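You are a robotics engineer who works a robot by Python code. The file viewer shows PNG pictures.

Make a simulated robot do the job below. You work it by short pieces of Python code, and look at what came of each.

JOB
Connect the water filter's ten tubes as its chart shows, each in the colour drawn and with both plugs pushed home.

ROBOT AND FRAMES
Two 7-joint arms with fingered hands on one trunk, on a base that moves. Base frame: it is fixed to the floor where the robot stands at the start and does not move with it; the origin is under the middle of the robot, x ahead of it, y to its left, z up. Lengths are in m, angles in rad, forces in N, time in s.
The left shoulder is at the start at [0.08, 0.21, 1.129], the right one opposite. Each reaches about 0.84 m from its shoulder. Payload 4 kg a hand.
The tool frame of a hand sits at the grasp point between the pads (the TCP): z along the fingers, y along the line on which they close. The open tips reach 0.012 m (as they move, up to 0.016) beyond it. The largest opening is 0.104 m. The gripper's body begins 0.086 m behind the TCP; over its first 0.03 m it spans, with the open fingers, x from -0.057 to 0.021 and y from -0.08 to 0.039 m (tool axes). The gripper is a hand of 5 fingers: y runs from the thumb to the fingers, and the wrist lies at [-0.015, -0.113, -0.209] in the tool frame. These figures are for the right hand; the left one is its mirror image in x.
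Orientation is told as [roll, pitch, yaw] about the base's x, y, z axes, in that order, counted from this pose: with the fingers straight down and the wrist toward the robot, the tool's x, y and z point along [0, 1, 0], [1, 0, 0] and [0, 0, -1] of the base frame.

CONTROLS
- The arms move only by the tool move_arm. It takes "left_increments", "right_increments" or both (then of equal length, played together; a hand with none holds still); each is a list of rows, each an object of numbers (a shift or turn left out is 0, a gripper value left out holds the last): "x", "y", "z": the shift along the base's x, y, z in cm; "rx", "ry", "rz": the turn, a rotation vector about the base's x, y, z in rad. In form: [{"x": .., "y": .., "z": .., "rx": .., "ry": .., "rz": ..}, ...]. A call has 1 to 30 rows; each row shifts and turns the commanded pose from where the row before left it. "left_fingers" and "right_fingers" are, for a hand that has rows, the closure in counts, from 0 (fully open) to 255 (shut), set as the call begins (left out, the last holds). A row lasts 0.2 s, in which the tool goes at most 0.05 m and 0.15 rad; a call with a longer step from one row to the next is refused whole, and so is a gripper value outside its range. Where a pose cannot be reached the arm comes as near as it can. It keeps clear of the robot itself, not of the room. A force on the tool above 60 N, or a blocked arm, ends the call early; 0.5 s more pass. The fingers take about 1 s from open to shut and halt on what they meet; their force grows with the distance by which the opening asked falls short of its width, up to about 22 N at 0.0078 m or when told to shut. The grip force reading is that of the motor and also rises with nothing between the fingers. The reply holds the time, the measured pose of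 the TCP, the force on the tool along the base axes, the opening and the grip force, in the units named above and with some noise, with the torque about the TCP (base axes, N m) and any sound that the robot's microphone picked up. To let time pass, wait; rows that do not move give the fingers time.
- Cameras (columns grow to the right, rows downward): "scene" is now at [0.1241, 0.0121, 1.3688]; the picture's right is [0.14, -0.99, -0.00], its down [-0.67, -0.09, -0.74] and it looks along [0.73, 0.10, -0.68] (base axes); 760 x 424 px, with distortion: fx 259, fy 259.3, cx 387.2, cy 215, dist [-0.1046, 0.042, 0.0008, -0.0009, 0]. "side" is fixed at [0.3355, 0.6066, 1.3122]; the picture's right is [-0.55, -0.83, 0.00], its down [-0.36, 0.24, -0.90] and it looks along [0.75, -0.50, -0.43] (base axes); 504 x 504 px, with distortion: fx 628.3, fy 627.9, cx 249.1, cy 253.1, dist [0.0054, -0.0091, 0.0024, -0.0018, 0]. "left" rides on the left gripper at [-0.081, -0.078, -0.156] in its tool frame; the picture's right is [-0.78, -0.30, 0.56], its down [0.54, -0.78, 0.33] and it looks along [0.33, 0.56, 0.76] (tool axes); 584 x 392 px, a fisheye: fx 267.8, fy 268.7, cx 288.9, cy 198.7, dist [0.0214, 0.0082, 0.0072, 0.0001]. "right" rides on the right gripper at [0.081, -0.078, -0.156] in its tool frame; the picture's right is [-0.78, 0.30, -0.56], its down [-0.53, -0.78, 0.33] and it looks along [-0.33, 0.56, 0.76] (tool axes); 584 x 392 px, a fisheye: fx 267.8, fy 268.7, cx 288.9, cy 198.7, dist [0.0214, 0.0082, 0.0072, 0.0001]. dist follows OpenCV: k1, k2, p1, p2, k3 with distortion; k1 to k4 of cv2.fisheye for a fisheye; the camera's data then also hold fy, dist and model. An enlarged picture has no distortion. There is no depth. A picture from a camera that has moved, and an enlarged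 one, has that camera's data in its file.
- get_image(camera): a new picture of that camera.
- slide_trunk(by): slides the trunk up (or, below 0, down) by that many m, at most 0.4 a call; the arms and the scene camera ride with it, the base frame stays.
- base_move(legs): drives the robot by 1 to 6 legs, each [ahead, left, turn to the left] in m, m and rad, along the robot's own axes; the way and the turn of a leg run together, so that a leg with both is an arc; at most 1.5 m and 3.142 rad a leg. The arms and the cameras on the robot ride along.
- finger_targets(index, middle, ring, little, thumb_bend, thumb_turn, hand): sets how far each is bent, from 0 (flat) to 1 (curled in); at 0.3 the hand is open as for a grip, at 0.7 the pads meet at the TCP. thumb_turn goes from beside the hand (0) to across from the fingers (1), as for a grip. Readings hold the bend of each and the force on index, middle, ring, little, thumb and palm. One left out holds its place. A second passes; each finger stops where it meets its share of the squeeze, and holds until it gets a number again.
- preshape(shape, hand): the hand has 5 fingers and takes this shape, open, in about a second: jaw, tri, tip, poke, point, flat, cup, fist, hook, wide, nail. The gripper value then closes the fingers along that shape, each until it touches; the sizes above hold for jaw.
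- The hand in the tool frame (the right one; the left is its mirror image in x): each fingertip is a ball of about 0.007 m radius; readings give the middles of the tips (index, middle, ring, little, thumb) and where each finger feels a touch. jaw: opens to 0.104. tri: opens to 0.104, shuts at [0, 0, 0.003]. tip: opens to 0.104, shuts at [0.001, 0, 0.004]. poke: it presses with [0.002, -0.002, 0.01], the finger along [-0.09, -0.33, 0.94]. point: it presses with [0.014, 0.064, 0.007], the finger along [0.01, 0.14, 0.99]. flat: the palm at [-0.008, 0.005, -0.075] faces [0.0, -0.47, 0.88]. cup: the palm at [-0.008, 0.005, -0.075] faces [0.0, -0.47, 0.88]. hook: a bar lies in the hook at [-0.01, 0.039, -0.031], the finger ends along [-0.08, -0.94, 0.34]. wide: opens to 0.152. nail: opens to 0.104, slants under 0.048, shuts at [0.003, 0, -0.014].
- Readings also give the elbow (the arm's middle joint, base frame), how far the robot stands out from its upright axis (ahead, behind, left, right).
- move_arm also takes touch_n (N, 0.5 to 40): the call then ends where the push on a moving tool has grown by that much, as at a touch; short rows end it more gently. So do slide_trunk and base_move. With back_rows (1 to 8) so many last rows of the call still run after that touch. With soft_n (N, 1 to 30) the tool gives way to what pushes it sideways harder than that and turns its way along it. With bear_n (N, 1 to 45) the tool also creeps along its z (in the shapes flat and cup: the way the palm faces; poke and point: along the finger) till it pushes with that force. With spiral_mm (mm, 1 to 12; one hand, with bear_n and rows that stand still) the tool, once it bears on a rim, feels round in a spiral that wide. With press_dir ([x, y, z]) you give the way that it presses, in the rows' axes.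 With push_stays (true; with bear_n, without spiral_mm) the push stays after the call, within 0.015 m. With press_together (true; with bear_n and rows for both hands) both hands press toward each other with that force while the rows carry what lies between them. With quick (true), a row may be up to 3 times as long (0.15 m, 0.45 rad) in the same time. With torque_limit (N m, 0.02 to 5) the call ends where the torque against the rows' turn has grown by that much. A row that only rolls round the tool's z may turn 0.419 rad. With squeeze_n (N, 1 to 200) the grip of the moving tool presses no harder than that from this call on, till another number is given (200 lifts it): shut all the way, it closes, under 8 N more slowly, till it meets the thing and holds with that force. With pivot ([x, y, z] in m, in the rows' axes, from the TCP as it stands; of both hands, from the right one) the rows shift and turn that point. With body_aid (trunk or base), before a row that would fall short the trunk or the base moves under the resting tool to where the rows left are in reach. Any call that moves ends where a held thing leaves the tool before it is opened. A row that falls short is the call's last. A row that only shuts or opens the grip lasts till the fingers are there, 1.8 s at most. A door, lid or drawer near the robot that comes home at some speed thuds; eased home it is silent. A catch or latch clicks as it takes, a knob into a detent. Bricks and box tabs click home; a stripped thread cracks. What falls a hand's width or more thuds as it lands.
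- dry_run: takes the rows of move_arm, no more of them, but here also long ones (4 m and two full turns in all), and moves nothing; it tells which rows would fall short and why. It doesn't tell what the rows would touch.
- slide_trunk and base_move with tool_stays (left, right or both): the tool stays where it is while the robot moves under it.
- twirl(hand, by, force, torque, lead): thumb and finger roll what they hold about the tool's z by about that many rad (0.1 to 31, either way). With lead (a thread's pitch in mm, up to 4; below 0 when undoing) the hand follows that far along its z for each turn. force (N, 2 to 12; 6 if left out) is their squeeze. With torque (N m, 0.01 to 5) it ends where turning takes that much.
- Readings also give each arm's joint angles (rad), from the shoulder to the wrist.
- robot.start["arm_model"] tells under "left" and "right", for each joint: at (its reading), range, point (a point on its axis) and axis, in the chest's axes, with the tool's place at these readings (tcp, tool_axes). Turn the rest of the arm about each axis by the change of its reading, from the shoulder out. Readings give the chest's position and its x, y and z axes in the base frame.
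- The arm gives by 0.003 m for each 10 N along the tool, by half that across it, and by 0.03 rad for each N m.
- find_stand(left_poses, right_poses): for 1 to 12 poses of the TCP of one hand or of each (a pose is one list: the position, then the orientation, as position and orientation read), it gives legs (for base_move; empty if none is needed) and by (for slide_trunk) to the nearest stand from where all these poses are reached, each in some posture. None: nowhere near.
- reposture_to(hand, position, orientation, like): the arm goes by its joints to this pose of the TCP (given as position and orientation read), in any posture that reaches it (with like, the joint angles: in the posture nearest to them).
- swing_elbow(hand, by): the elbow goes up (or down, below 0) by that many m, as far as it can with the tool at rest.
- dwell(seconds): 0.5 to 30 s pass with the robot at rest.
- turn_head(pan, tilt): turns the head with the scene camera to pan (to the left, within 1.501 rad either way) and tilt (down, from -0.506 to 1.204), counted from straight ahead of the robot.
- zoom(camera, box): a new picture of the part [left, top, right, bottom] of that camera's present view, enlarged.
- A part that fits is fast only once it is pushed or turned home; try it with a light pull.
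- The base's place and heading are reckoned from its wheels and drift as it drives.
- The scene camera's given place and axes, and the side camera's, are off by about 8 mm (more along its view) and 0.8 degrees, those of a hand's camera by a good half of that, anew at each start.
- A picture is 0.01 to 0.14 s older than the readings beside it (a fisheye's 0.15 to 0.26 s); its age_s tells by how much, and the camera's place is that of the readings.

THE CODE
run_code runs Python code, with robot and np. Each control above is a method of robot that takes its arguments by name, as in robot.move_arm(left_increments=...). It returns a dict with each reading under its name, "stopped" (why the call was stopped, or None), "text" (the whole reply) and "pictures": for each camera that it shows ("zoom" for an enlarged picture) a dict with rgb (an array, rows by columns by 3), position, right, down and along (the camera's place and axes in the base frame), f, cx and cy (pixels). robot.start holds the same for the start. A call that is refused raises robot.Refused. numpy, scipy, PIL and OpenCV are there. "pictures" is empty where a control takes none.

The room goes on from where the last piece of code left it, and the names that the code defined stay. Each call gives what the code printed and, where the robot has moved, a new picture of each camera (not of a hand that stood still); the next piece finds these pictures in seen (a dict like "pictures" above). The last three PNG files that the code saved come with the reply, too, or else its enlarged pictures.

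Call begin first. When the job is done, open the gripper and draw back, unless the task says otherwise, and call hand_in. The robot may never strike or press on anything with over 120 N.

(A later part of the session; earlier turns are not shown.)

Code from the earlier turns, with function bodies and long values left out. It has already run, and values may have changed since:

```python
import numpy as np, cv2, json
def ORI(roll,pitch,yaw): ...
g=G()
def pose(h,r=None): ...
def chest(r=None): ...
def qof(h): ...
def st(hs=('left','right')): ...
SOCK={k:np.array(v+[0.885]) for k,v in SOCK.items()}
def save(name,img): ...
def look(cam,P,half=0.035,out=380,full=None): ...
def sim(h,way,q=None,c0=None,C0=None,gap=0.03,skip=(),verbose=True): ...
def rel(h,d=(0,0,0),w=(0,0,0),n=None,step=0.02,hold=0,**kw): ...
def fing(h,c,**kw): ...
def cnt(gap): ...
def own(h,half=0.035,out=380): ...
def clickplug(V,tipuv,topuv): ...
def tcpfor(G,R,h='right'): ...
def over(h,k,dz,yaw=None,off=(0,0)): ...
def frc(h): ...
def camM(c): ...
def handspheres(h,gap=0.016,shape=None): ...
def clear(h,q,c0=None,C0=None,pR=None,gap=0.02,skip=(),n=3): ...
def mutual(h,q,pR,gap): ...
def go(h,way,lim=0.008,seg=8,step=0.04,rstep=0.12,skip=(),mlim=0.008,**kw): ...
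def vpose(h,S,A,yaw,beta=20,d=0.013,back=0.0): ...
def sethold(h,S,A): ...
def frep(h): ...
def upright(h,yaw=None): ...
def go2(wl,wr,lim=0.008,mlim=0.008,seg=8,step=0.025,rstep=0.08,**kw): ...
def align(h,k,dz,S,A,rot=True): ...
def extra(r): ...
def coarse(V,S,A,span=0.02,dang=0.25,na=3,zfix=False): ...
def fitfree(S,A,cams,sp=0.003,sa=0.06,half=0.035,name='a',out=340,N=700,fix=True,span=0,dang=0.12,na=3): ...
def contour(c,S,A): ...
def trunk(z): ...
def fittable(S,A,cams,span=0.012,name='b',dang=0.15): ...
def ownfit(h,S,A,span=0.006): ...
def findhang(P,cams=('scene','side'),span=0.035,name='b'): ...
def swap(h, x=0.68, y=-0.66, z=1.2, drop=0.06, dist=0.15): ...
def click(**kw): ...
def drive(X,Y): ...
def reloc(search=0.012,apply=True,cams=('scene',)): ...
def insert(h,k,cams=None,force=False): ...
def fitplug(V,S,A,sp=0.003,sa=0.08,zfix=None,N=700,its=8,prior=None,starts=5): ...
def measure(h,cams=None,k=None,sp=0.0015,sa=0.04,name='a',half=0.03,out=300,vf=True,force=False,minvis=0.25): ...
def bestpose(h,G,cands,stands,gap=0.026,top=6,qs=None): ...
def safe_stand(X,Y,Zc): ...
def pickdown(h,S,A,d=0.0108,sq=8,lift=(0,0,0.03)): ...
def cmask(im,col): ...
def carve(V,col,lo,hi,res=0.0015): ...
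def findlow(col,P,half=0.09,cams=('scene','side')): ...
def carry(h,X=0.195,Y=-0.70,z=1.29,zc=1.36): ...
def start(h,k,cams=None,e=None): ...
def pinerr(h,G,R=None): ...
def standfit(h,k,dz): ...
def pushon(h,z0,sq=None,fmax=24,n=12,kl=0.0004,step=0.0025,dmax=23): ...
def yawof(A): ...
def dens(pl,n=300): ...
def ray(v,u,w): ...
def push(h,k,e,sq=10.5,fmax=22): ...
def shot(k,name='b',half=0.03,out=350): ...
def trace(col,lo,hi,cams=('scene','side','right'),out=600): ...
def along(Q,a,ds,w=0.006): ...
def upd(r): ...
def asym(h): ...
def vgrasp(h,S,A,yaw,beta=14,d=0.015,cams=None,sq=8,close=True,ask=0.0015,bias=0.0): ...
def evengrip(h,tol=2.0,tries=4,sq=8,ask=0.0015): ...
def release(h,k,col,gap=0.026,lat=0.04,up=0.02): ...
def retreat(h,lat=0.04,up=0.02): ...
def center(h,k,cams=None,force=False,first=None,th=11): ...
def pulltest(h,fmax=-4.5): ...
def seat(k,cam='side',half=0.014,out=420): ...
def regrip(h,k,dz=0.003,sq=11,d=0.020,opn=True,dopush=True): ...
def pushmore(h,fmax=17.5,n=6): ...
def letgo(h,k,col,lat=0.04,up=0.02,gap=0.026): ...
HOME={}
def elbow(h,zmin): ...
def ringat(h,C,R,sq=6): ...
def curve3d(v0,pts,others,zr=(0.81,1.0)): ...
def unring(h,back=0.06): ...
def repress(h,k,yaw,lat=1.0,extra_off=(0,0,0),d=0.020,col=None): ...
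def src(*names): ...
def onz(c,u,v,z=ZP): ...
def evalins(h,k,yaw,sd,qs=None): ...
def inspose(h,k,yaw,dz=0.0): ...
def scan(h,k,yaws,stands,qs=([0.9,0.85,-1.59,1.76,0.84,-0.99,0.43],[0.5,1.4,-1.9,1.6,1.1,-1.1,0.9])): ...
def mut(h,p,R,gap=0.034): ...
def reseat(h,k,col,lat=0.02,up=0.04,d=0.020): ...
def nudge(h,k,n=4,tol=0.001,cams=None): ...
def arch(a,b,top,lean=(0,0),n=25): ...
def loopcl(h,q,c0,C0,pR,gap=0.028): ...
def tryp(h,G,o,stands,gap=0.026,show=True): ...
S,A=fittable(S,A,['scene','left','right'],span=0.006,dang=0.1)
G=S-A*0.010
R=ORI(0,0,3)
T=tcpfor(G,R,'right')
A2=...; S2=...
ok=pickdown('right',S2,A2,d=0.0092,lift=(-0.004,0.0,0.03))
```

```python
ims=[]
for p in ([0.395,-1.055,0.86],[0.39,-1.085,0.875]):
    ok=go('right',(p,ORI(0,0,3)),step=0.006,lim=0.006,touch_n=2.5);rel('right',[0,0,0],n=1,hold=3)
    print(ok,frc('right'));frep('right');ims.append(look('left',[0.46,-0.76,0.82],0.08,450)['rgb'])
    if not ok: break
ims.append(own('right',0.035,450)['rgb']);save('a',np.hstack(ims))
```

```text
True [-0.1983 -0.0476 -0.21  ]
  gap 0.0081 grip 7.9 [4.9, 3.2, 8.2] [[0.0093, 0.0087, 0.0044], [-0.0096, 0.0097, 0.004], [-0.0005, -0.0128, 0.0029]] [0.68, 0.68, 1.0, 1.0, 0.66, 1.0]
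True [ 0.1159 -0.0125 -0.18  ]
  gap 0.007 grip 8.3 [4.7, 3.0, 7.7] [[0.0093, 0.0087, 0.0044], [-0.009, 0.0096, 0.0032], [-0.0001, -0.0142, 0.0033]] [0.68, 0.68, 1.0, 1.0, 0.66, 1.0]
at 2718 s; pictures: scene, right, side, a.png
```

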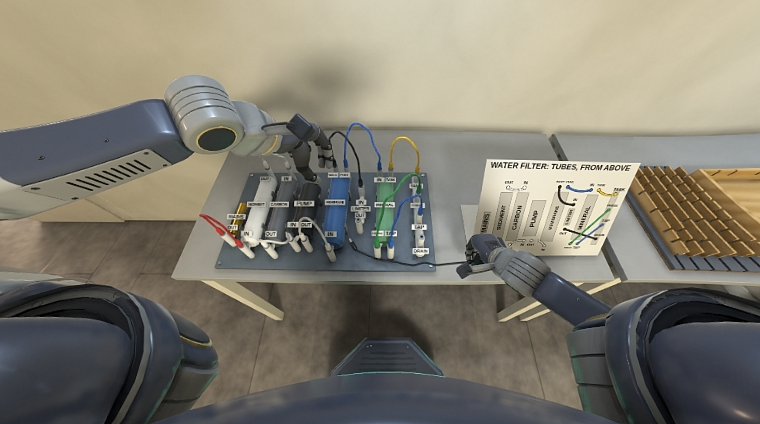

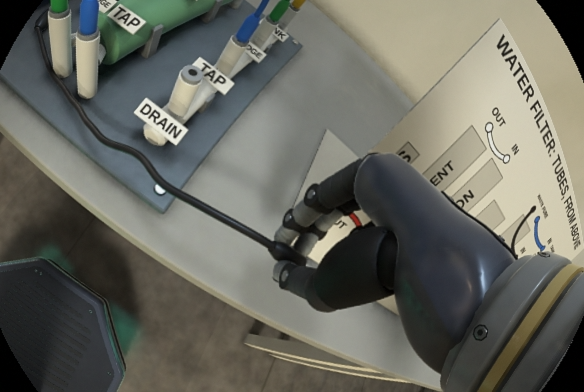

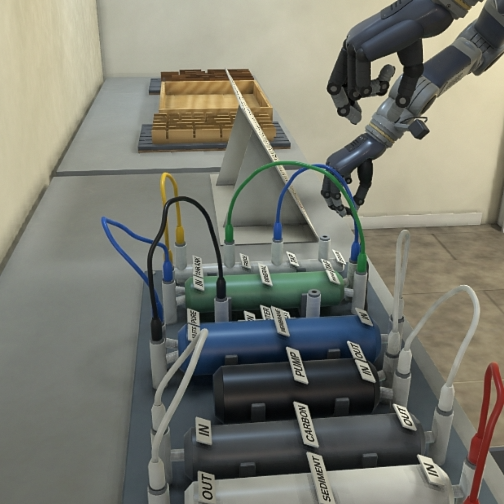

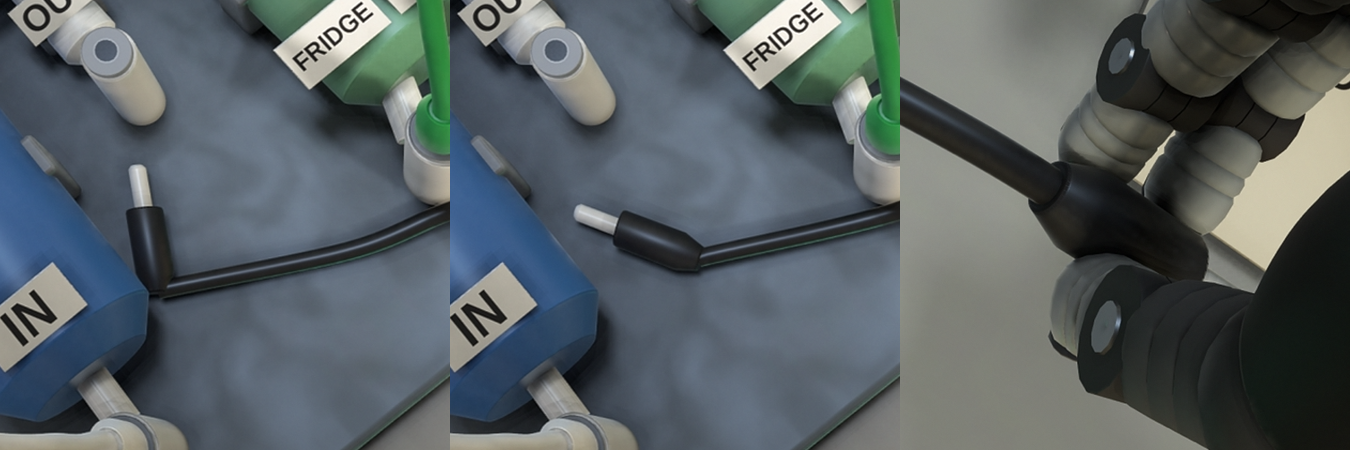

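```python
ok=go('left',([0.48,-0.60,1.17],ORI(-12,0,-22)),step=0.03)
ok=ok and go('right',[([0.39,-1.04,0.98],ORI(0,0,3)),([0.395,-0.96,1.10],ORI(0,0,3))],step=0.015,touch_n=2.5);frep('right')
if ok:
    trunk(1.42)
    sim('right',[([0.41,-0.885,1.28],ORI(0,0,0)),([0.43,-0.875,1.41],ORI(0,0,0)),([0.51,-0.85,1.41],ORI(0,0,0))])
    ok=go('right',[([0.41,-0.885,1.28],ORI(0,0,0)),([0.43,-0.875,1.41],ORI(0,0,0))],step=0.02);frep('right')
upd(robot.dwell(seconds=1.5));st('right');st('left');print(ok)
save('a',own('right',0.035,340)['rgb'])
```

```text
gap 0.0086 grip 8.3 [4.3, 3.8, 8.1] [[0.009, 0.0096, 0.0039], [-0.0093, 0.0107, 0.0024], [-0.0002, -0.0129, 0.0026]] [0.69, 0.68, 1.0, 1.0, 0.66, 1.0]
r [ 0.41  -0.885  1.28 ] ok [ 0.3   1.5  -1.22  2.11  1.   -1.98  1.55] elb [ 0.38 -1.17  1.39] [('tips-fin', 0.223), ('hand-fin', 0.239), ('arm-fin', 0.264)]
r [ 0.43  -0.875  1.41 ] ok [ 0.29  1.9  -1.03  1.81  1.35 -1.98  1.42] elb [ 0.37 -1.16  1.51] [('tips-fin', 0.281), ('hand-fin', 0.297), ('arm-chart', 0.315)]
r [ 0.51 -0.85  1.41] ok [ 0.21  1.88 -1.15  1.53  1.23 -1.82  1.22] elb [ 0.38 -1.14  1.51] [('tips-fin', 0.389), ('arm-chart', 0.394), ('hand-fin', 0.405)]
  gap 0.0081 grip 8.1 [4.5, 3.6, 8.0] [[0.009, 0.0096, 0.0039], [-0.0084, 0.011, 0.0044], [-0.0015, -0.0136, 0.0028]] [0.68, 0.67, 1.0, 1.0, 0.66, 1.0]
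R [ 0.4302 -0.8767  1.4097] [-0.1 -0.2 -0.1] F [-0.8  0.3 -0.1] gap 0.0076 grip 8.1 q [ 0.33  1.96 -1.06  1.83  1.41 -1.92  1.45] elb [ 0.36 -1.17  1.53]
L [ 0.4808 -0.5982  1.2942] [-12.1  -0.1 -21.8] F [ 1.2 -0.4 -0.4] gap 0.0279 grip 0.0 q [ 1.37  1.6  -1.31  1.85  1.78 -1.14  0.18] elb [ 0.15 -0.35  1.43]
True
at 2742 s; pictures: scene, right, left, side, a.png
```

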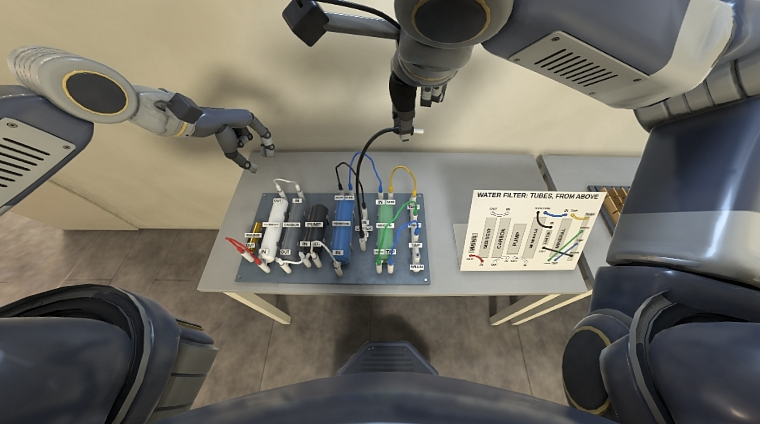

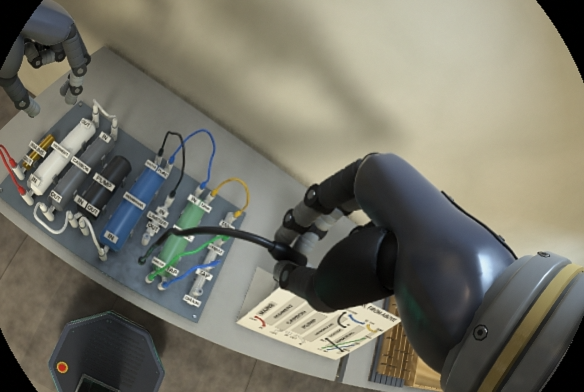

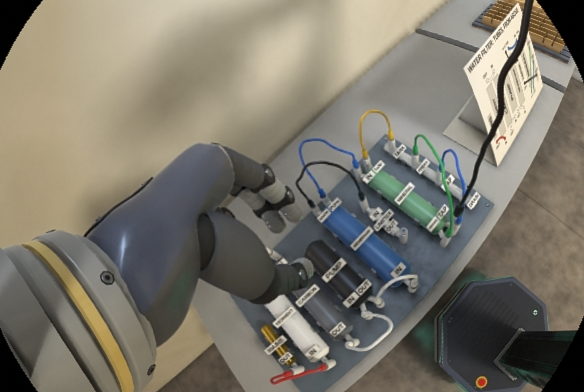

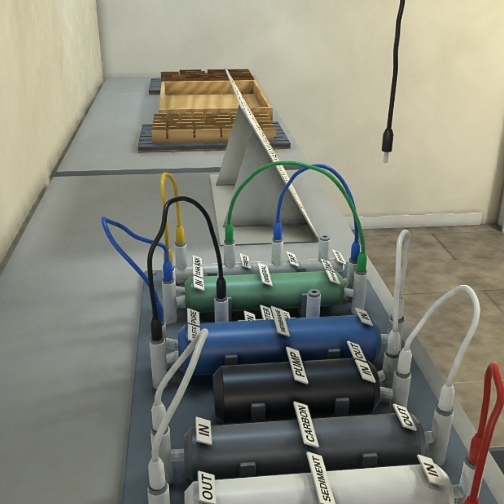

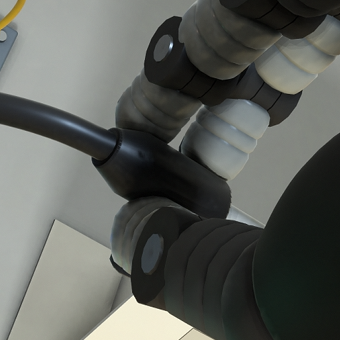

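```python
pr0=pose('right')[0];P0=click(scene=(357,246),side=(387,143),left=(457,213));print(P0-pr0)
ok=go('right',([0.515,-0.855,1.405],ORI(0,0,0)),step=0.015);trunk(1.37);frep('right')
if ok: ok=go('left',([0.51,-0.66,1.14],ORI(-16,0,-20)),step=0.03)
upd(robot.dwell(seconds=2))
S,A=findhang(P0+pose('right')[0]-pr0+[0,0,-0.012],span=0.02)
if ok and min(g.sc)>20: ok=vgrasp('left',S,A,-20,beta=16,d=0.016);print(ok);frep('right')
else: ok=False
if ok:
    rel('right',[0.0,-0.015,-0.035],n=4);trunk(1.32)
    ok=go2(over('left','limO',0.03,-20),([0.505,-0.89,1.22],ORI(0,0,0)),step=0.012,lim=0.004)
    frep('left');frep('right');print(ok)
    if ok: ok=go('right',([0.505,-0.895,1.188],None))
```

```text
click [ 0.4154 -0.7832  1.083 ] [0.02, 0.0114, 0.0092]
[-0.0148  0.0936 -0.3267]
  gap 0.0076 grip 8.5 [4.3, 3.1, 7.4] [[0.009, 0.0096, 0.0039], [-0.0089, 0.0099, 0.0042], [0.0003, -0.0131, 0.0024]] [0.68, 0.68, 1.0, 1.0, 0.66, 1.0]
free [ 0.5108 -0.7711  1.0186] moved [ 11.4 -10.    6. ] axis [ 0.013 -0.003 -1.   ] [34.0, 57.4] t 2749.9
free [ 0.5108 -0.7709  1.0186] moved [ 0.   0.2 -0. ] axis [-0.001 -0.025 -1.   ] [31.8, 18.6, 50.2] t 2751.9
free [ 0.5101 -0.7717  1.0177] moved [-0.7 -0.8 -0.8] axis [-0.003 -0.007 -1.   ] [39.4, 18.6, 53.9] t 2753.3
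  G-pinch in tool mm [-1.5 -0.8 -0.1]
  gap 0.0026 grip 5.7 [4.0, 1.5, 5.3] [[-0.0098, 0.0081, 0.0049], [0.0094, 0.0067, 0.0033], [0.0008, -0.0123, 0.0024]] [0.68, 0.7, 1.0, 1.0, 0.67, 1.0]
  asym 2.7
  gap 0.0053 grip 7.2 [4.9, 1.9, 6.1] [[-0.0089, 0.0086, 0.0042], [0.0089, 0.0081, 0.0026], [0.0011, -0.0112, 0.003]] [0.68, 0.7, 1.0, 1.0, 0.68, 1.0]
  asym 2.7
  gap 0.0045 grip 7.9 [4.9, 4.0, 7.3] [[-0.0092, 0.0073, 0.0039], [0.0089, 0.0094, 0.0041], [0.0, -0.0119, 0.0027]] [0.69, 0.69, 1.0, 1.0, 0.67, 1.0]
  asym -0.3
left tilt [-5.1 -2.8] inhand [ 2.6 -3.6 20.9] [ 0.22 -0.08  0.97] {'scene': 31.1, 'left': 14.5, 'right': 6.7, 'side': 38.3} [ 0.5074 -0.7753  1.0001] 
True
  gap 0.0066 grip 8.1 [4.5, 3.2, 7.8] [[0.009, 0.0096, 0.0039], [-0.009, 0.0111, 0.0036], [0.0003, -0.0124, 0.003]] [0.67, 0.67, 1.0, 1.0, 0.66, 1.0]
  gap 0.0042 grip 8.2 [5.4, 3.2, 7.1] [[-0.0092, 0.0073, 0.0039], [0.0082, 0.0075, 0.0038], [0.0002, -0.0108, 0.0031]] [0.69, 0.7, 1.0, 1.0, 0.67, 1.0]
  gap 0.0084 grip 8.5 [4.6, 3.2, 7.7] [[0.009, 0.0096, 0.0039], [-0.009, 0.0111, 0.0036], [0.0003, -0.0124, 0.003]] [0.69, 0.67, 1.0, 1.0, 0.65, 1.0]
True
at 2774 s; pictures: scene, right, left, side, b.png, a.png
```

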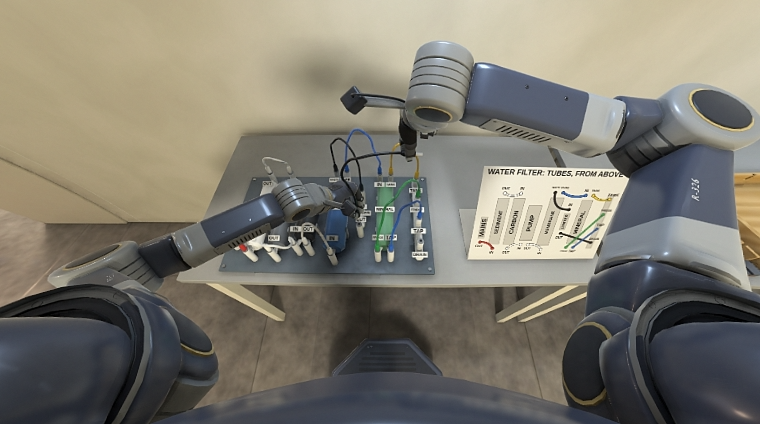

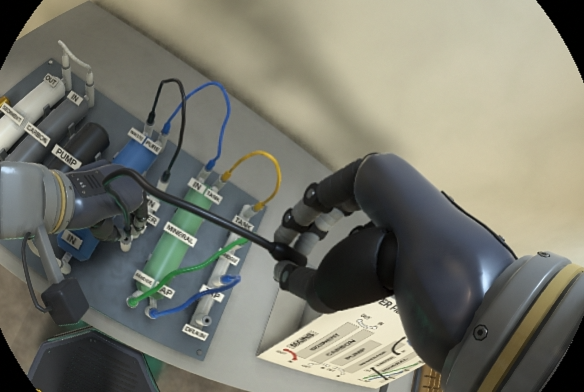

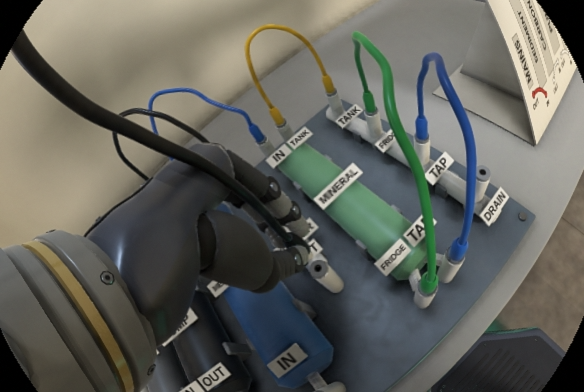

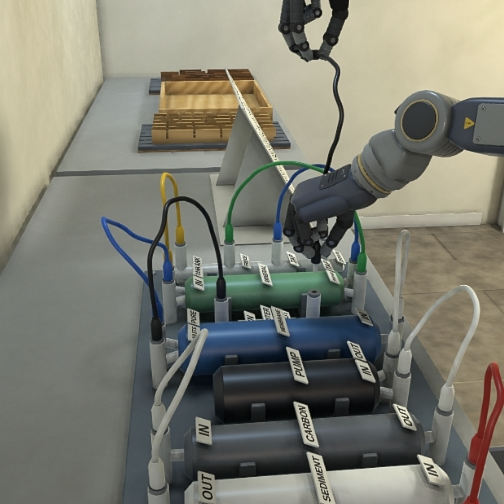

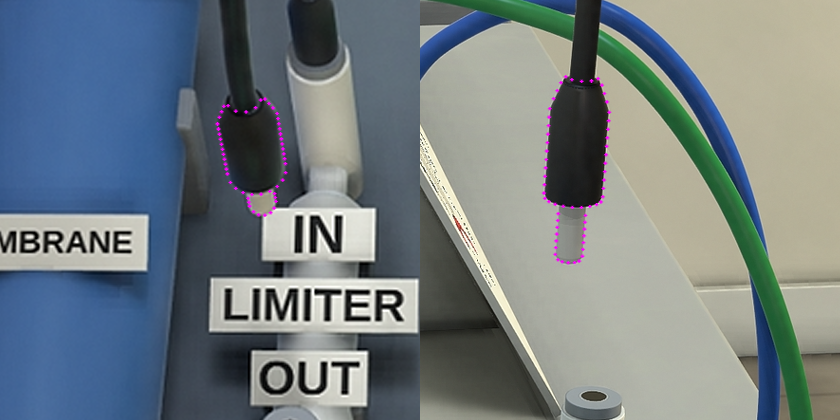

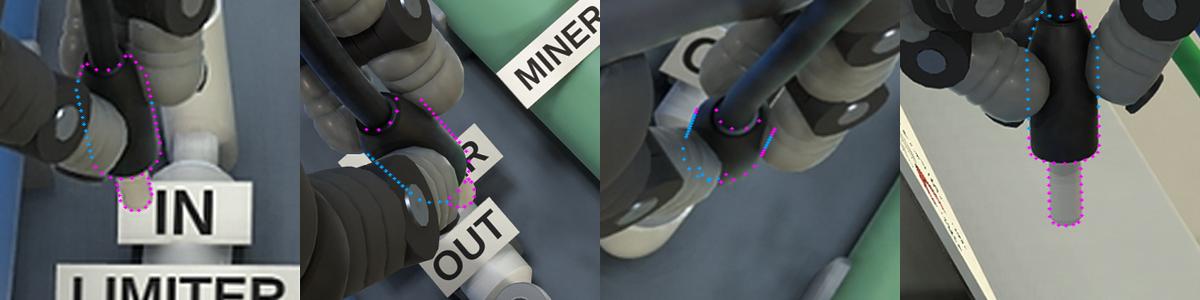

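```python
measure('left',k='limO',sp=0.003,sa=0.08,name='c')
ok=go('left',over('left','limO',0.009),step=0.01,lim=0.002)
e=center('left','limO') if ok else None
if ok and e is None: e=nudge('left','limO')
print(e)
ok=False
if e is not None:
    ok=push('left','limO',e);print(ok)
    if ok: pushmore('left',fmax=16.5,n=3)
shot('limO');frep('right')
```

```text
left tilt [-0.5 -3.6] inhand [ 1.9 -2.4 19.4] [ 0.16 -0.06  0.98] {'scene': 21.3, 'left': 18.0, 'right': 6.2, 'side': 34.9} ('tip-hole mm', array([-0.3, -2.7, 29.9])) 
left tilt [-1.   0.3] inhand [ 1.2 -2.9 20.5] [ 0.16 -0.08  0.98] {'left': 21.6, 'right': 4.8, 'side': 33.6} ('tip-hole mm', array([0.7, 1.5, 9.9]))  le[ 0.7 -0.7] ri[0.7 0.2] si[0.1 0.1]
left tilt [-0.6  0.8] inhand [ 0.4 -2.5 20.6] [ 0.17 -0.09  0.98] {'left': 24.0, 'right': 3.1, 'side': 38.1} ('tip-hole mm', array([-0.6, -0.7,  2.6]))  le[-0.6  0.5] riNone si[0.1 0.1]
[-0.0006 -0.0007  0.0026]
  in 6.4 [-0.3 -0.   3.8]
  gap 0.0037 grip 10.2 [8.1, 4.7, 9.5] [[-0.0092, 0.0073, 0.0039], [0.0082, 0.0075, 0.0038], [0.0005, -0.0113, 0.003]] [0.69, 0.7, 1.0, 1.0, 0.67, 1.0]
  >> heard: snap
  push 8.2:3.2(-0,-1) 9.0:4.3(-0,-0) 10.6:6.3(-0,-0) 12.6:9.5(-0,0) 14.0:12.7(0,0) 16.9:10.0(-2,1) SNAP [-2.   0.9 10. ]
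  gap 0.0038 grip 10.7 [8.3, 5.9, 11.6] [[-0.0092, 0.0073, 0.0039], [0.0082, 0.0075, 0.0038], [0.0005, -0.0113, 0.003]] [0.69, 0.7, 1.0, 1.0, 0.67, 1.0]
True
  more 3.5:12.3 0.9:14.0 -0.7:14.4
  gap 0.0041 grip 9.7 [8.6, 7.3, 11.2] [[-0.0092, 0.0073, 0.0039], [0.0082, 0.0075, 0.0038], [0.0005, -0.0113, 0.003]] [0.69, 0.7, 1.0, 1.0, 0.67, 1.0]
  gap 0.0082 grip 8.2 [4.3, 3.5, 7.9] [[0.009, 0.0096, 0.0039], [-0.0074, 0.011, 0.0042], [0.0003, -0.0124, 0.003]] [0.68, 0.68, 1.0, 1.0, 0.66, 1.0]
at 2787 s; pictures: scene, left, side, c.png, a.png, b.png
```

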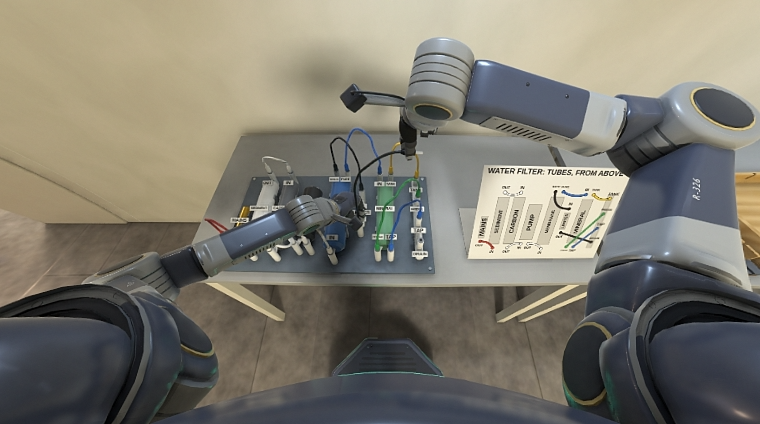

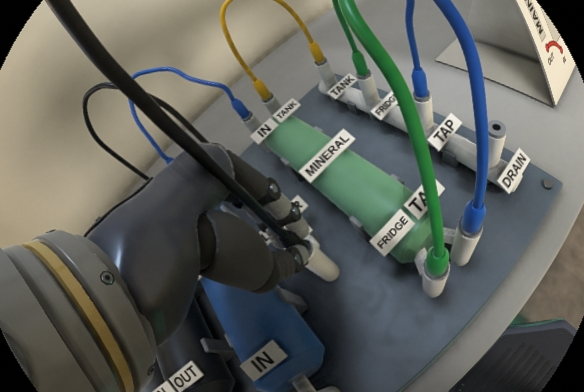

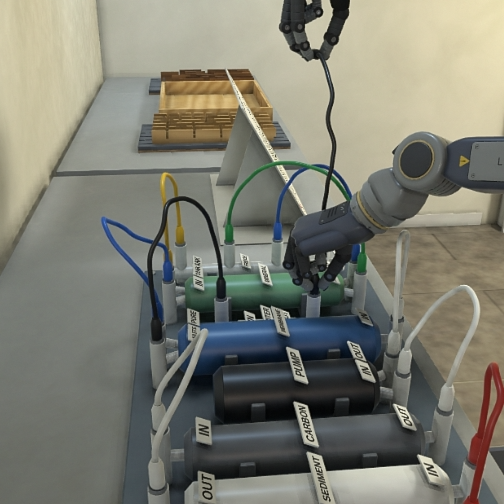

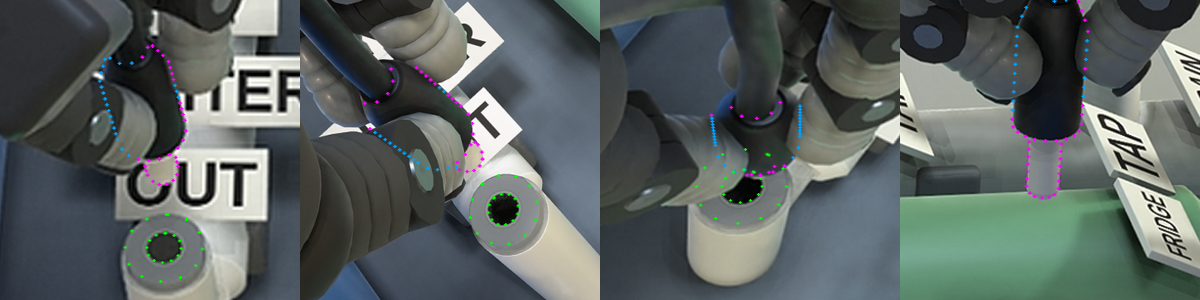

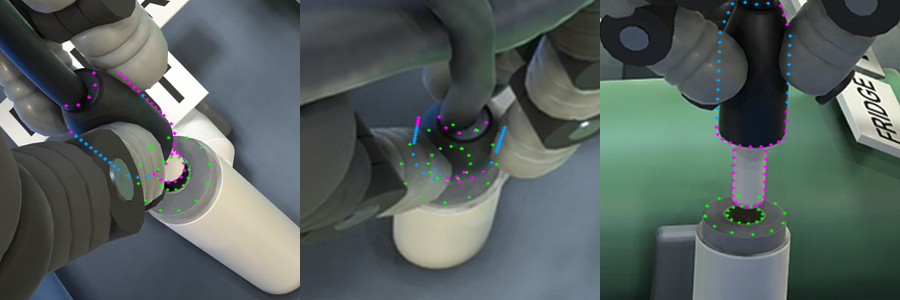

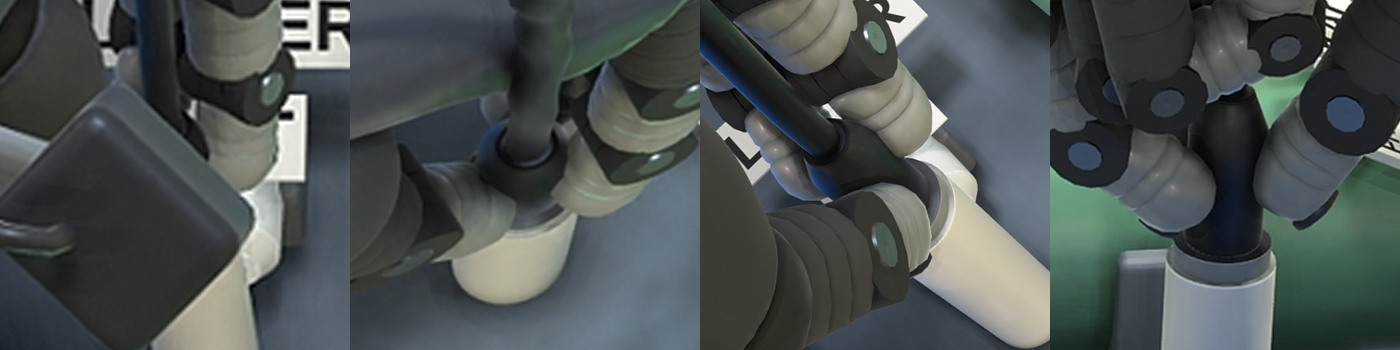

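```python
ok=letgo('left','limO','black',lat=0.025,up=0.04);HOME['limO']=1
if ok: ok=go('left',[(pose('left')[0]+[0,0.025,0.11],None),([0.505,-0.695,1.16],ORI(-42,0,-5))],step=0.02,touch_n=4)
print(ok);frep('right')
Pm=np.array([0.505,-0.80,1.09]);V=[look(c,Pm,0.13,500) for c in ('scene','side')]
save('b',np.hstack([v['rgb'] for v in V]))
```

```text
True
  gap 0.0057 grip 8.1 [4.5, 3.3, 7.8] [[0.0088, 0.0088, 0.0045], [-0.0091, 0.0101, 0.004], [0.0007, -0.0131, 0.0039]] [0.68, 0.68, 1.0, 1.0, 0.67, 1.0]
at 2803 s; pictures: scene, left, side, c.png, b.png
```

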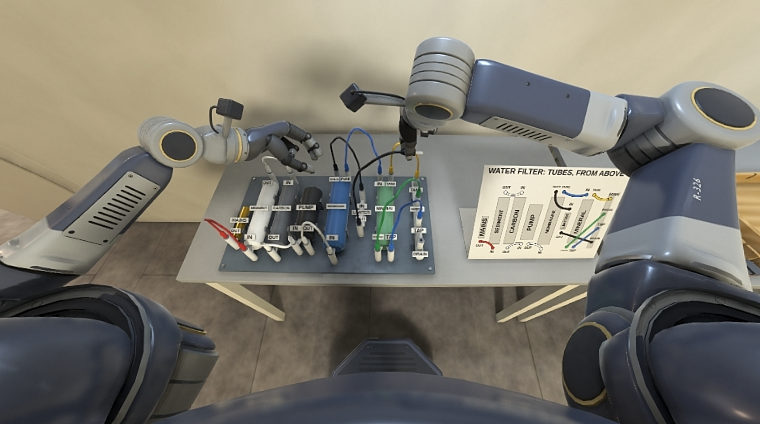

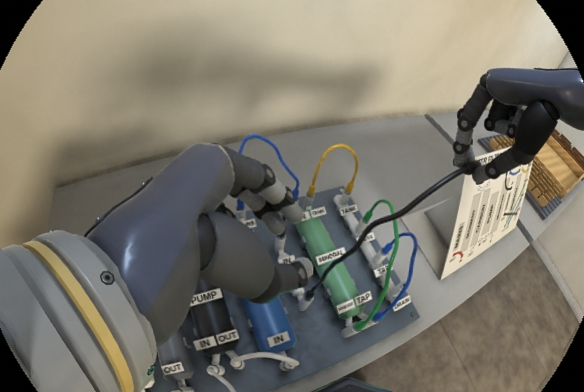

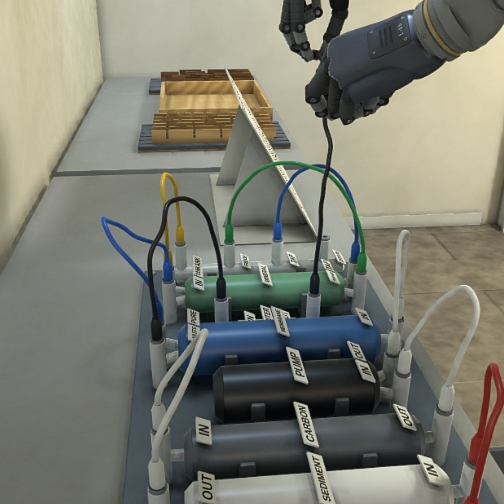

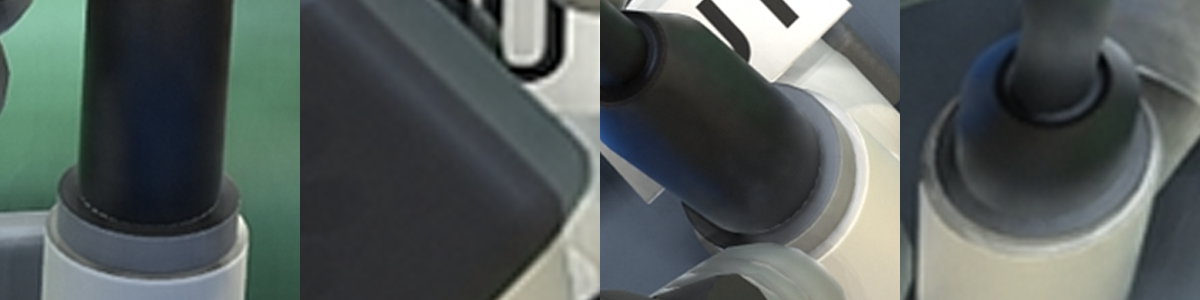

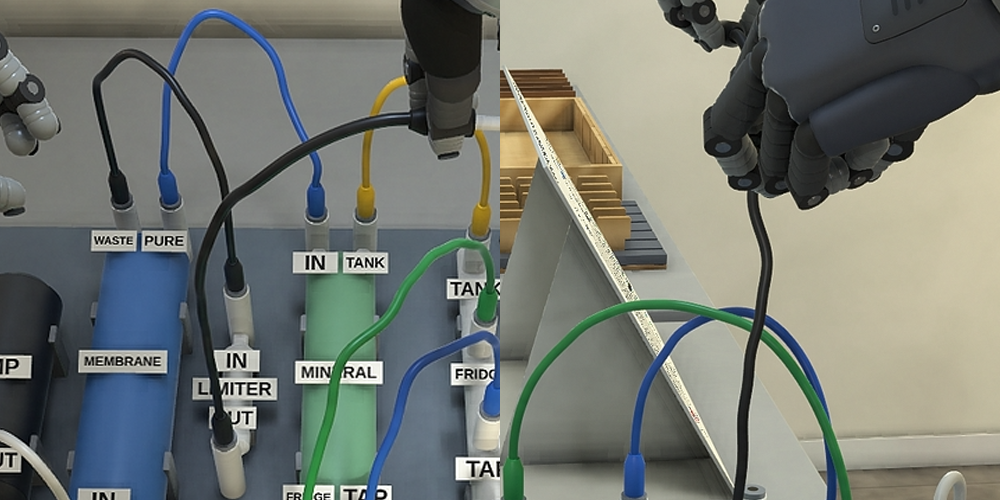

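```python
side=[(241,490),(245,400),(256,340),(263,290),(266,255),(258,225),(252,195),(255,150)]
C=curve3d(V[0],[(208,360),(201,300),(204,255),(218,220),(235,196),(262,176),(290,157)],[(V[1],side)],zr=(0.93,1.19))
print(np.linalg.norm(C-SOCK['limO'],axis=1).round(3))
```

```text
(208, 360) [ 0.5111 -0.7664  0.98  ] 0.4
(201, 300) [ 0.5071 -0.7694  1.0445] 0.4
(204, 255) [ 0.502  -0.7762  1.0895] 0.6
(218, 220) [ 0.5065 -0.7853  1.1115] 0.2
(235, 196) [ 0.5076 -0.7952  1.128 ] 0.6
(262, 176) [ 0.5068 -0.8095  1.143 ] 9.2
(290, 157) [ 0.5135 -0.8231  1.149 ] 33.8
[0.095 0.16  0.205 0.228 0.245 0.262 0.27 ]
at 2803 s; pictures: none, as the robot has not moved
```

```python
Cc=np.array([0.507,-0.787,1.114]);R=ORI(-50,0,-3)
sim('left',[(Cc-R[:,2]*0.04,R),(Cc+R[:,2]*0.02,R)])
ok=ringat('left',Cc,R);print(ok);frep('right')
```

```text
l [ 0.509 -0.756  1.14 ] ok [ 1.19  1.18 -1.52  1.92  1.42 -0.74  0.87] elb [ 0.19 -0.38  1.2 ] [('tips-plug', 0.207), ('hand-plug', 0.216), ('tips-sock', 0.238)]
l [ 0.506 -0.802  1.101] ok [ 1.09  1.09 -1.62  1.92  1.15 -0.66  1.04] elb [ 0.21 -0.4   1.18] [('hand-plug', 0.167), ('tips-plug', 0.171), ('hand-sock', 0.198)]
  gap 0.0 grip 6.2 [0.1, 0.1, 0.0] [[-0.0092, 0.0042, 0.0043], [0.0096, 0.0045, 0.0035], [-0.0003, -0.0061, 0.0032]] [0.7, 0.71, 0.95, 0.96, 0.7, 1.0]
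True
  gap 0.0058 grip 8.2 [4.6, 3.4, 8.2] [[0.0088, 0.0088, 0.0045], [-0.0091, 0.0101, 0.004], [0.0007, -0.0131, 0.0039]] [0.68, 0.68, 1.0, 1.0, 0.67, 1.0]
at 2811 s; pictures: scene, left, side, a.png
```

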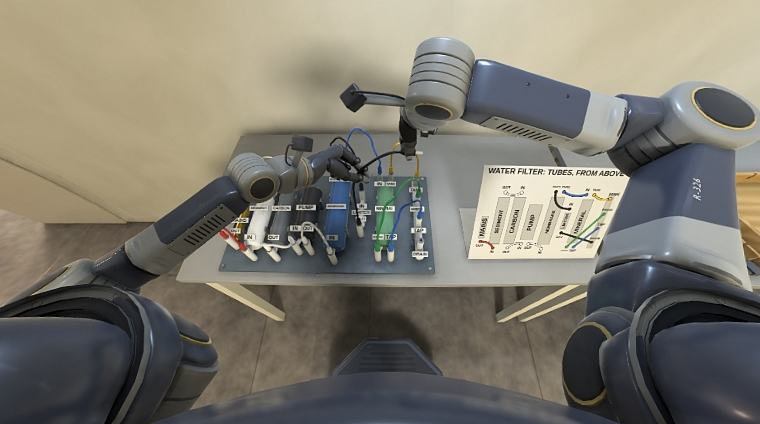

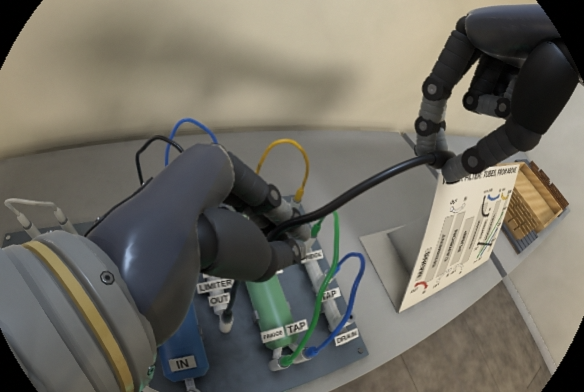

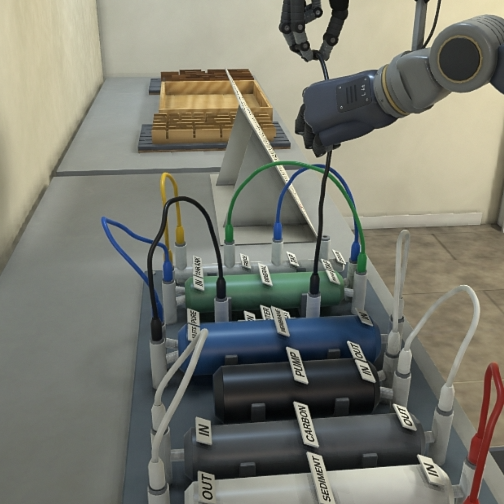

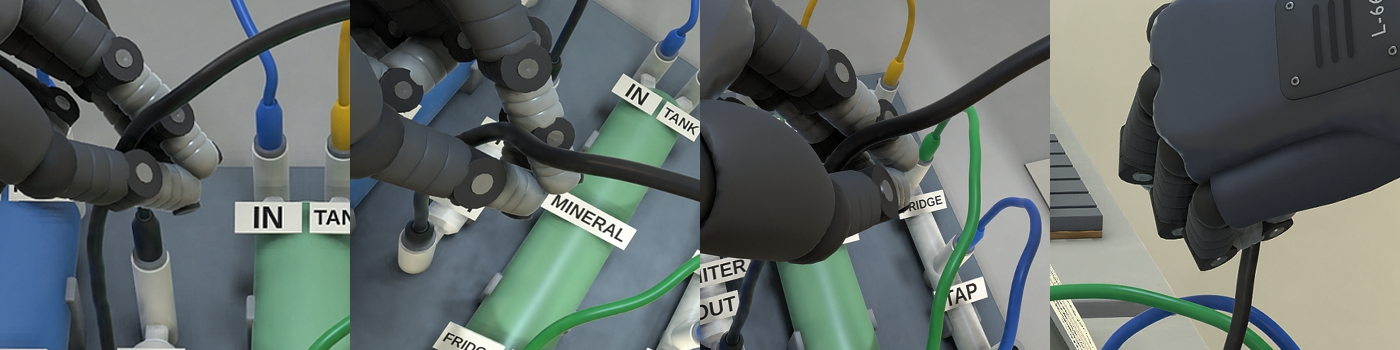

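```python
ok=go('right',([0.475,-0.905,1.14],ORI(15,0,-10)),step=0.01,touch_n=3);frep('left');frep('right')
fing('right',cnt(0.034));rel('right',[0,-0.04,0.04],n=4)
ok=go('right',([0.45,-1.0,1.18],ORI(14,0,15)),step=0.02)
upd(robot.dwell(seconds=2));frep('left')
Pm=np.array([0.46,-0.87,1.05]);V=[look(c,Pm,0.07,450) for c in ('scene','side','right')]
save('b',np.hstack([v['rgb'] for v in V]))
```

```text
gap 0.0 grip 6.3 [0.1, 0.0, 0.1] [[-0.0089, 0.0014, 0.0036], [0.0083, 0.0013, 0.0047], [-0.0003, -0.0061, 0.0032]] [0.7, 0.71, 1.0, 1.0, 0.7, 1.0]
  gap 0.0058 grip 8.2 [4.7, 3.6, 8.2] [[0.0088, 0.0088, 0.0045], [-0.0091, 0.0101, 0.004], [0.0007, -0.0131, 0.0039]] [0.68, 0.68, 1.0, 1.0, 0.67, 1.0]
  gap 0.0 grip 6.0 [0.0, 0.0, 0.0] [[-0.0089, 0.0014, 0.0036], [0.0083, 0.0013, 0.0047], [-0.0003, -0.0061, 0.0032]] [0.7, 0.71, 1.0, 1.0, 0.7, 1.0]
at 2820 s; pictures: scene, right, side, b.png
```

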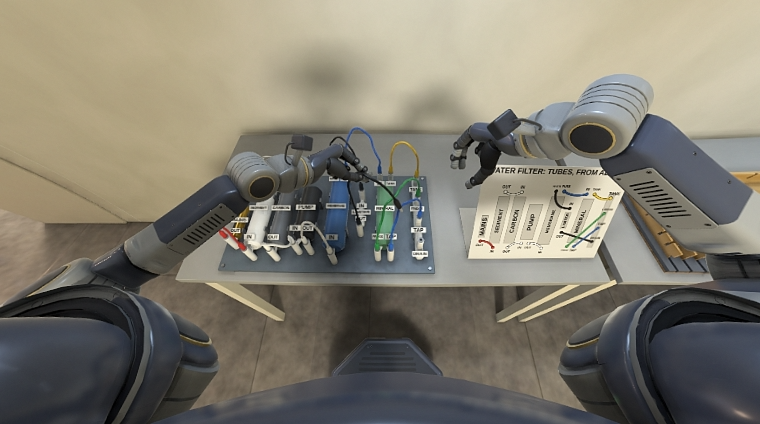

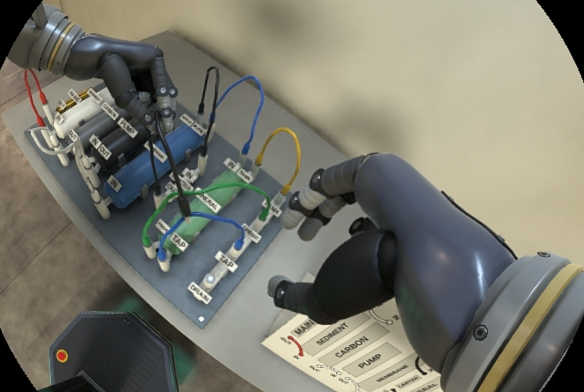

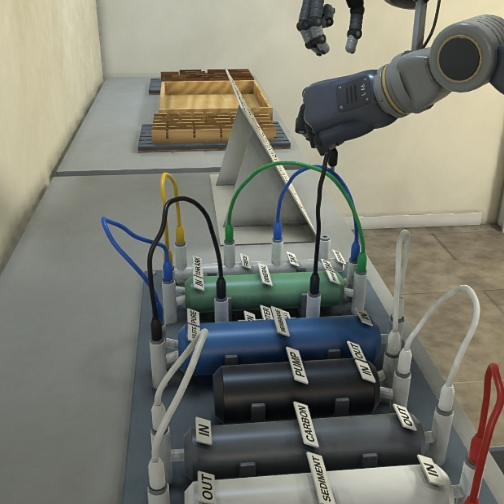

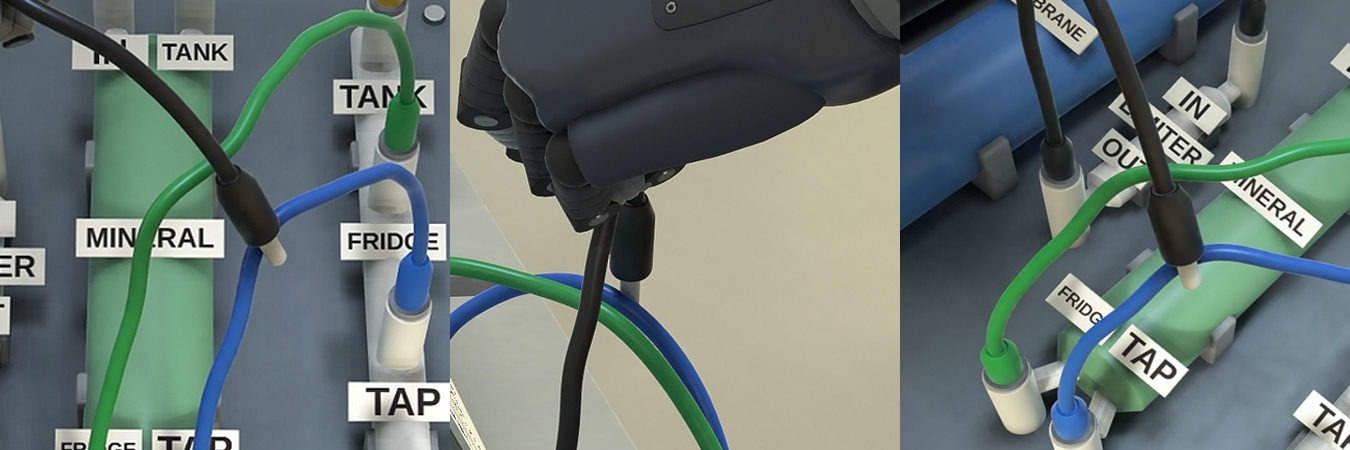

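```python
S,A=clickplug([V[0],V[2]],[(277,260),(1190-900,282)],[(230,175),(1163-900,188)]);print(S,A)
S,A=fitfree(S,A,['scene','right','side'],0.0012,0.06,name='b',fix=False,span=0.005)
for yaw in (0,15,28):
    for b in (12,18):
        p,R=vpose('right',S,A,yaw,b,0.016);m=mut('right',p,R);print(yaw,b,m,loopcl('right',m[2],*chest(),(p,R),0.034))
```

```text
[ 0.4713 -0.8823  1.03  ] [-0.0913 -0.3647 -0.9266]
free [ 0.4717 -0.8822  1.0303] moved [0.4 0.  0.3] axis [-0.099 -0.395 -0.913] [42.3, 35.5, 16.8] t 2820.3
0 12 (0.026, True, array([ 0.21,  1.49, -1.69,  1.72,  0.92, -1.63,  1.48]), [(0.124, 'tips', 'plug'), (0.138, 'hand', 'plug')]) [(-0.007, 'g')]
0 18 (0.031, True, array([ 0.29,  1.45, -1.66,  1.78,  0.89, -1.56,  1.5 ]), [(0.124, 'tips', 'plug'), (0.138, 'hand', 'plug')]) [(-0.007, 'g')]
15 12 (0.02, True, array([ 0.29,  1.5 , -1.67,  1.72,  1.02, -1.46,  1.19]), [(0.126, 'tips', 'plug'), (0.142, 'hand', 'plug')]) [(-0.002, 'g')]
15 18 (0.027, True, array([ 0.37,  1.46, -1.64,  1.75,  1.02, -1.4 ,  1.18]), [(0.126, 'tips', 'plug'), (0.142, 'hand', 'plug')]) [(-0.003, 'g')]
28 12 (0.014, True, array([ 0.34,  1.48, -1.62,  1.68,  1.12, -1.37,  0.88]), [(0.125, 'tips', 'plug'), (0.145, 'hand', 'plug')]) [(-0.005, 'g')]
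28 18 (0.021, True, array([ 0.41,  1.44, -1.59,  1.68,  1.16, -1.32,  0.86]), [(0.126, 'tips', 'plug'), (0.146, 'hand', 'plug')]) [(-0.005, 'g')]
at 2820 s; pictures: b.png
```

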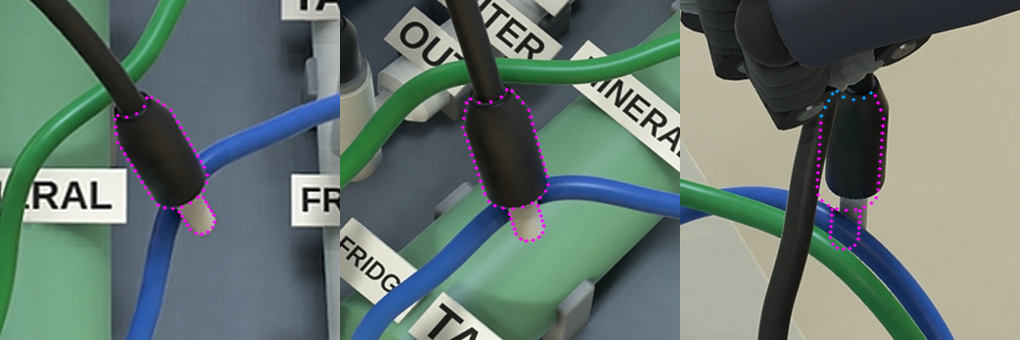

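```python
r=rel('left',[-0.02,-0.003,0.0],n=5,touch_n=2.5);upd(robot.dwell(seconds=1.5));print(frc('left'))
S,A=fitfree(S+[-0.02,-0.003,0.0],A,['scene','right'],0.0012,0.06,name='b',fix=False,span=0.012,dang=0.15)
p,R=vpose('right',S,A,10,15,0.016,0.04)
ok=min(g.sc)>20 and go('right',(p+[0,-0.02,0.05],R),step=0.02)
if ok: ok=vgrasp('right',S,A,10,beta=15,d=0.016,cams=['scene','right','left']);print(ok)
```

```text
[ 0.0321  0.0259 -0.04  ]
free [ 0.4516 -0.8816  1.0259] moved [-0.   3.6 -4.4] axis [-0.081 -0.363 -0.928] [46.0, 39.9] t 2823.6
free [ 0.4496 -0.8804  1.0283] moved [-2.   1.2  2.4] axis [-0.095 -0.356 -0.93 ] [45.3, 12.0, 31.5] t 2826.1
free [ 0.4501 -0.8799  1.0289] moved [0.4 0.5 0.5] axis [-0.052 -0.347 -0.936] [0.0, 25.6, 29.8] t 2827.2
  G-pinch in tool mm [ 0.6 -0.8 -0.8]
  gap 0.0036 grip 5.9 [2.9, 3.3, 5.4] [[0.0082, 0.0108, 0.0046], [-0.0095, 0.0054, 0.0048], [0.0009, -0.0119, 0.003]] [0.67, 0.7, 1.0, 1.0, 0.68, 1.0]
  asym 2.4
  gap 0.005 grip 7.6 [3.9, 4.0, 7.0] [[0.0085, 0.0102, 0.0038], [-0.0089, 0.0088, 0.0037], [0.0003, -0.0099, 0.003]] [0.68, 0.68, 1.0, 1.0, 0.68, 1.0]
  asym 0.6
right tilt [-11.8 -16. ] inhand [-2.8 -1.7 21.4] [-0.15 -0.09  0.98] {'scene': 20.0, 'right': 16.7, 'left': 10.7, 'side': 43.6} [ 0.4467 -0.8823  1.0119] 
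True
at 2837 s; pictures: scene, right, left, side, b.png, a.png
```

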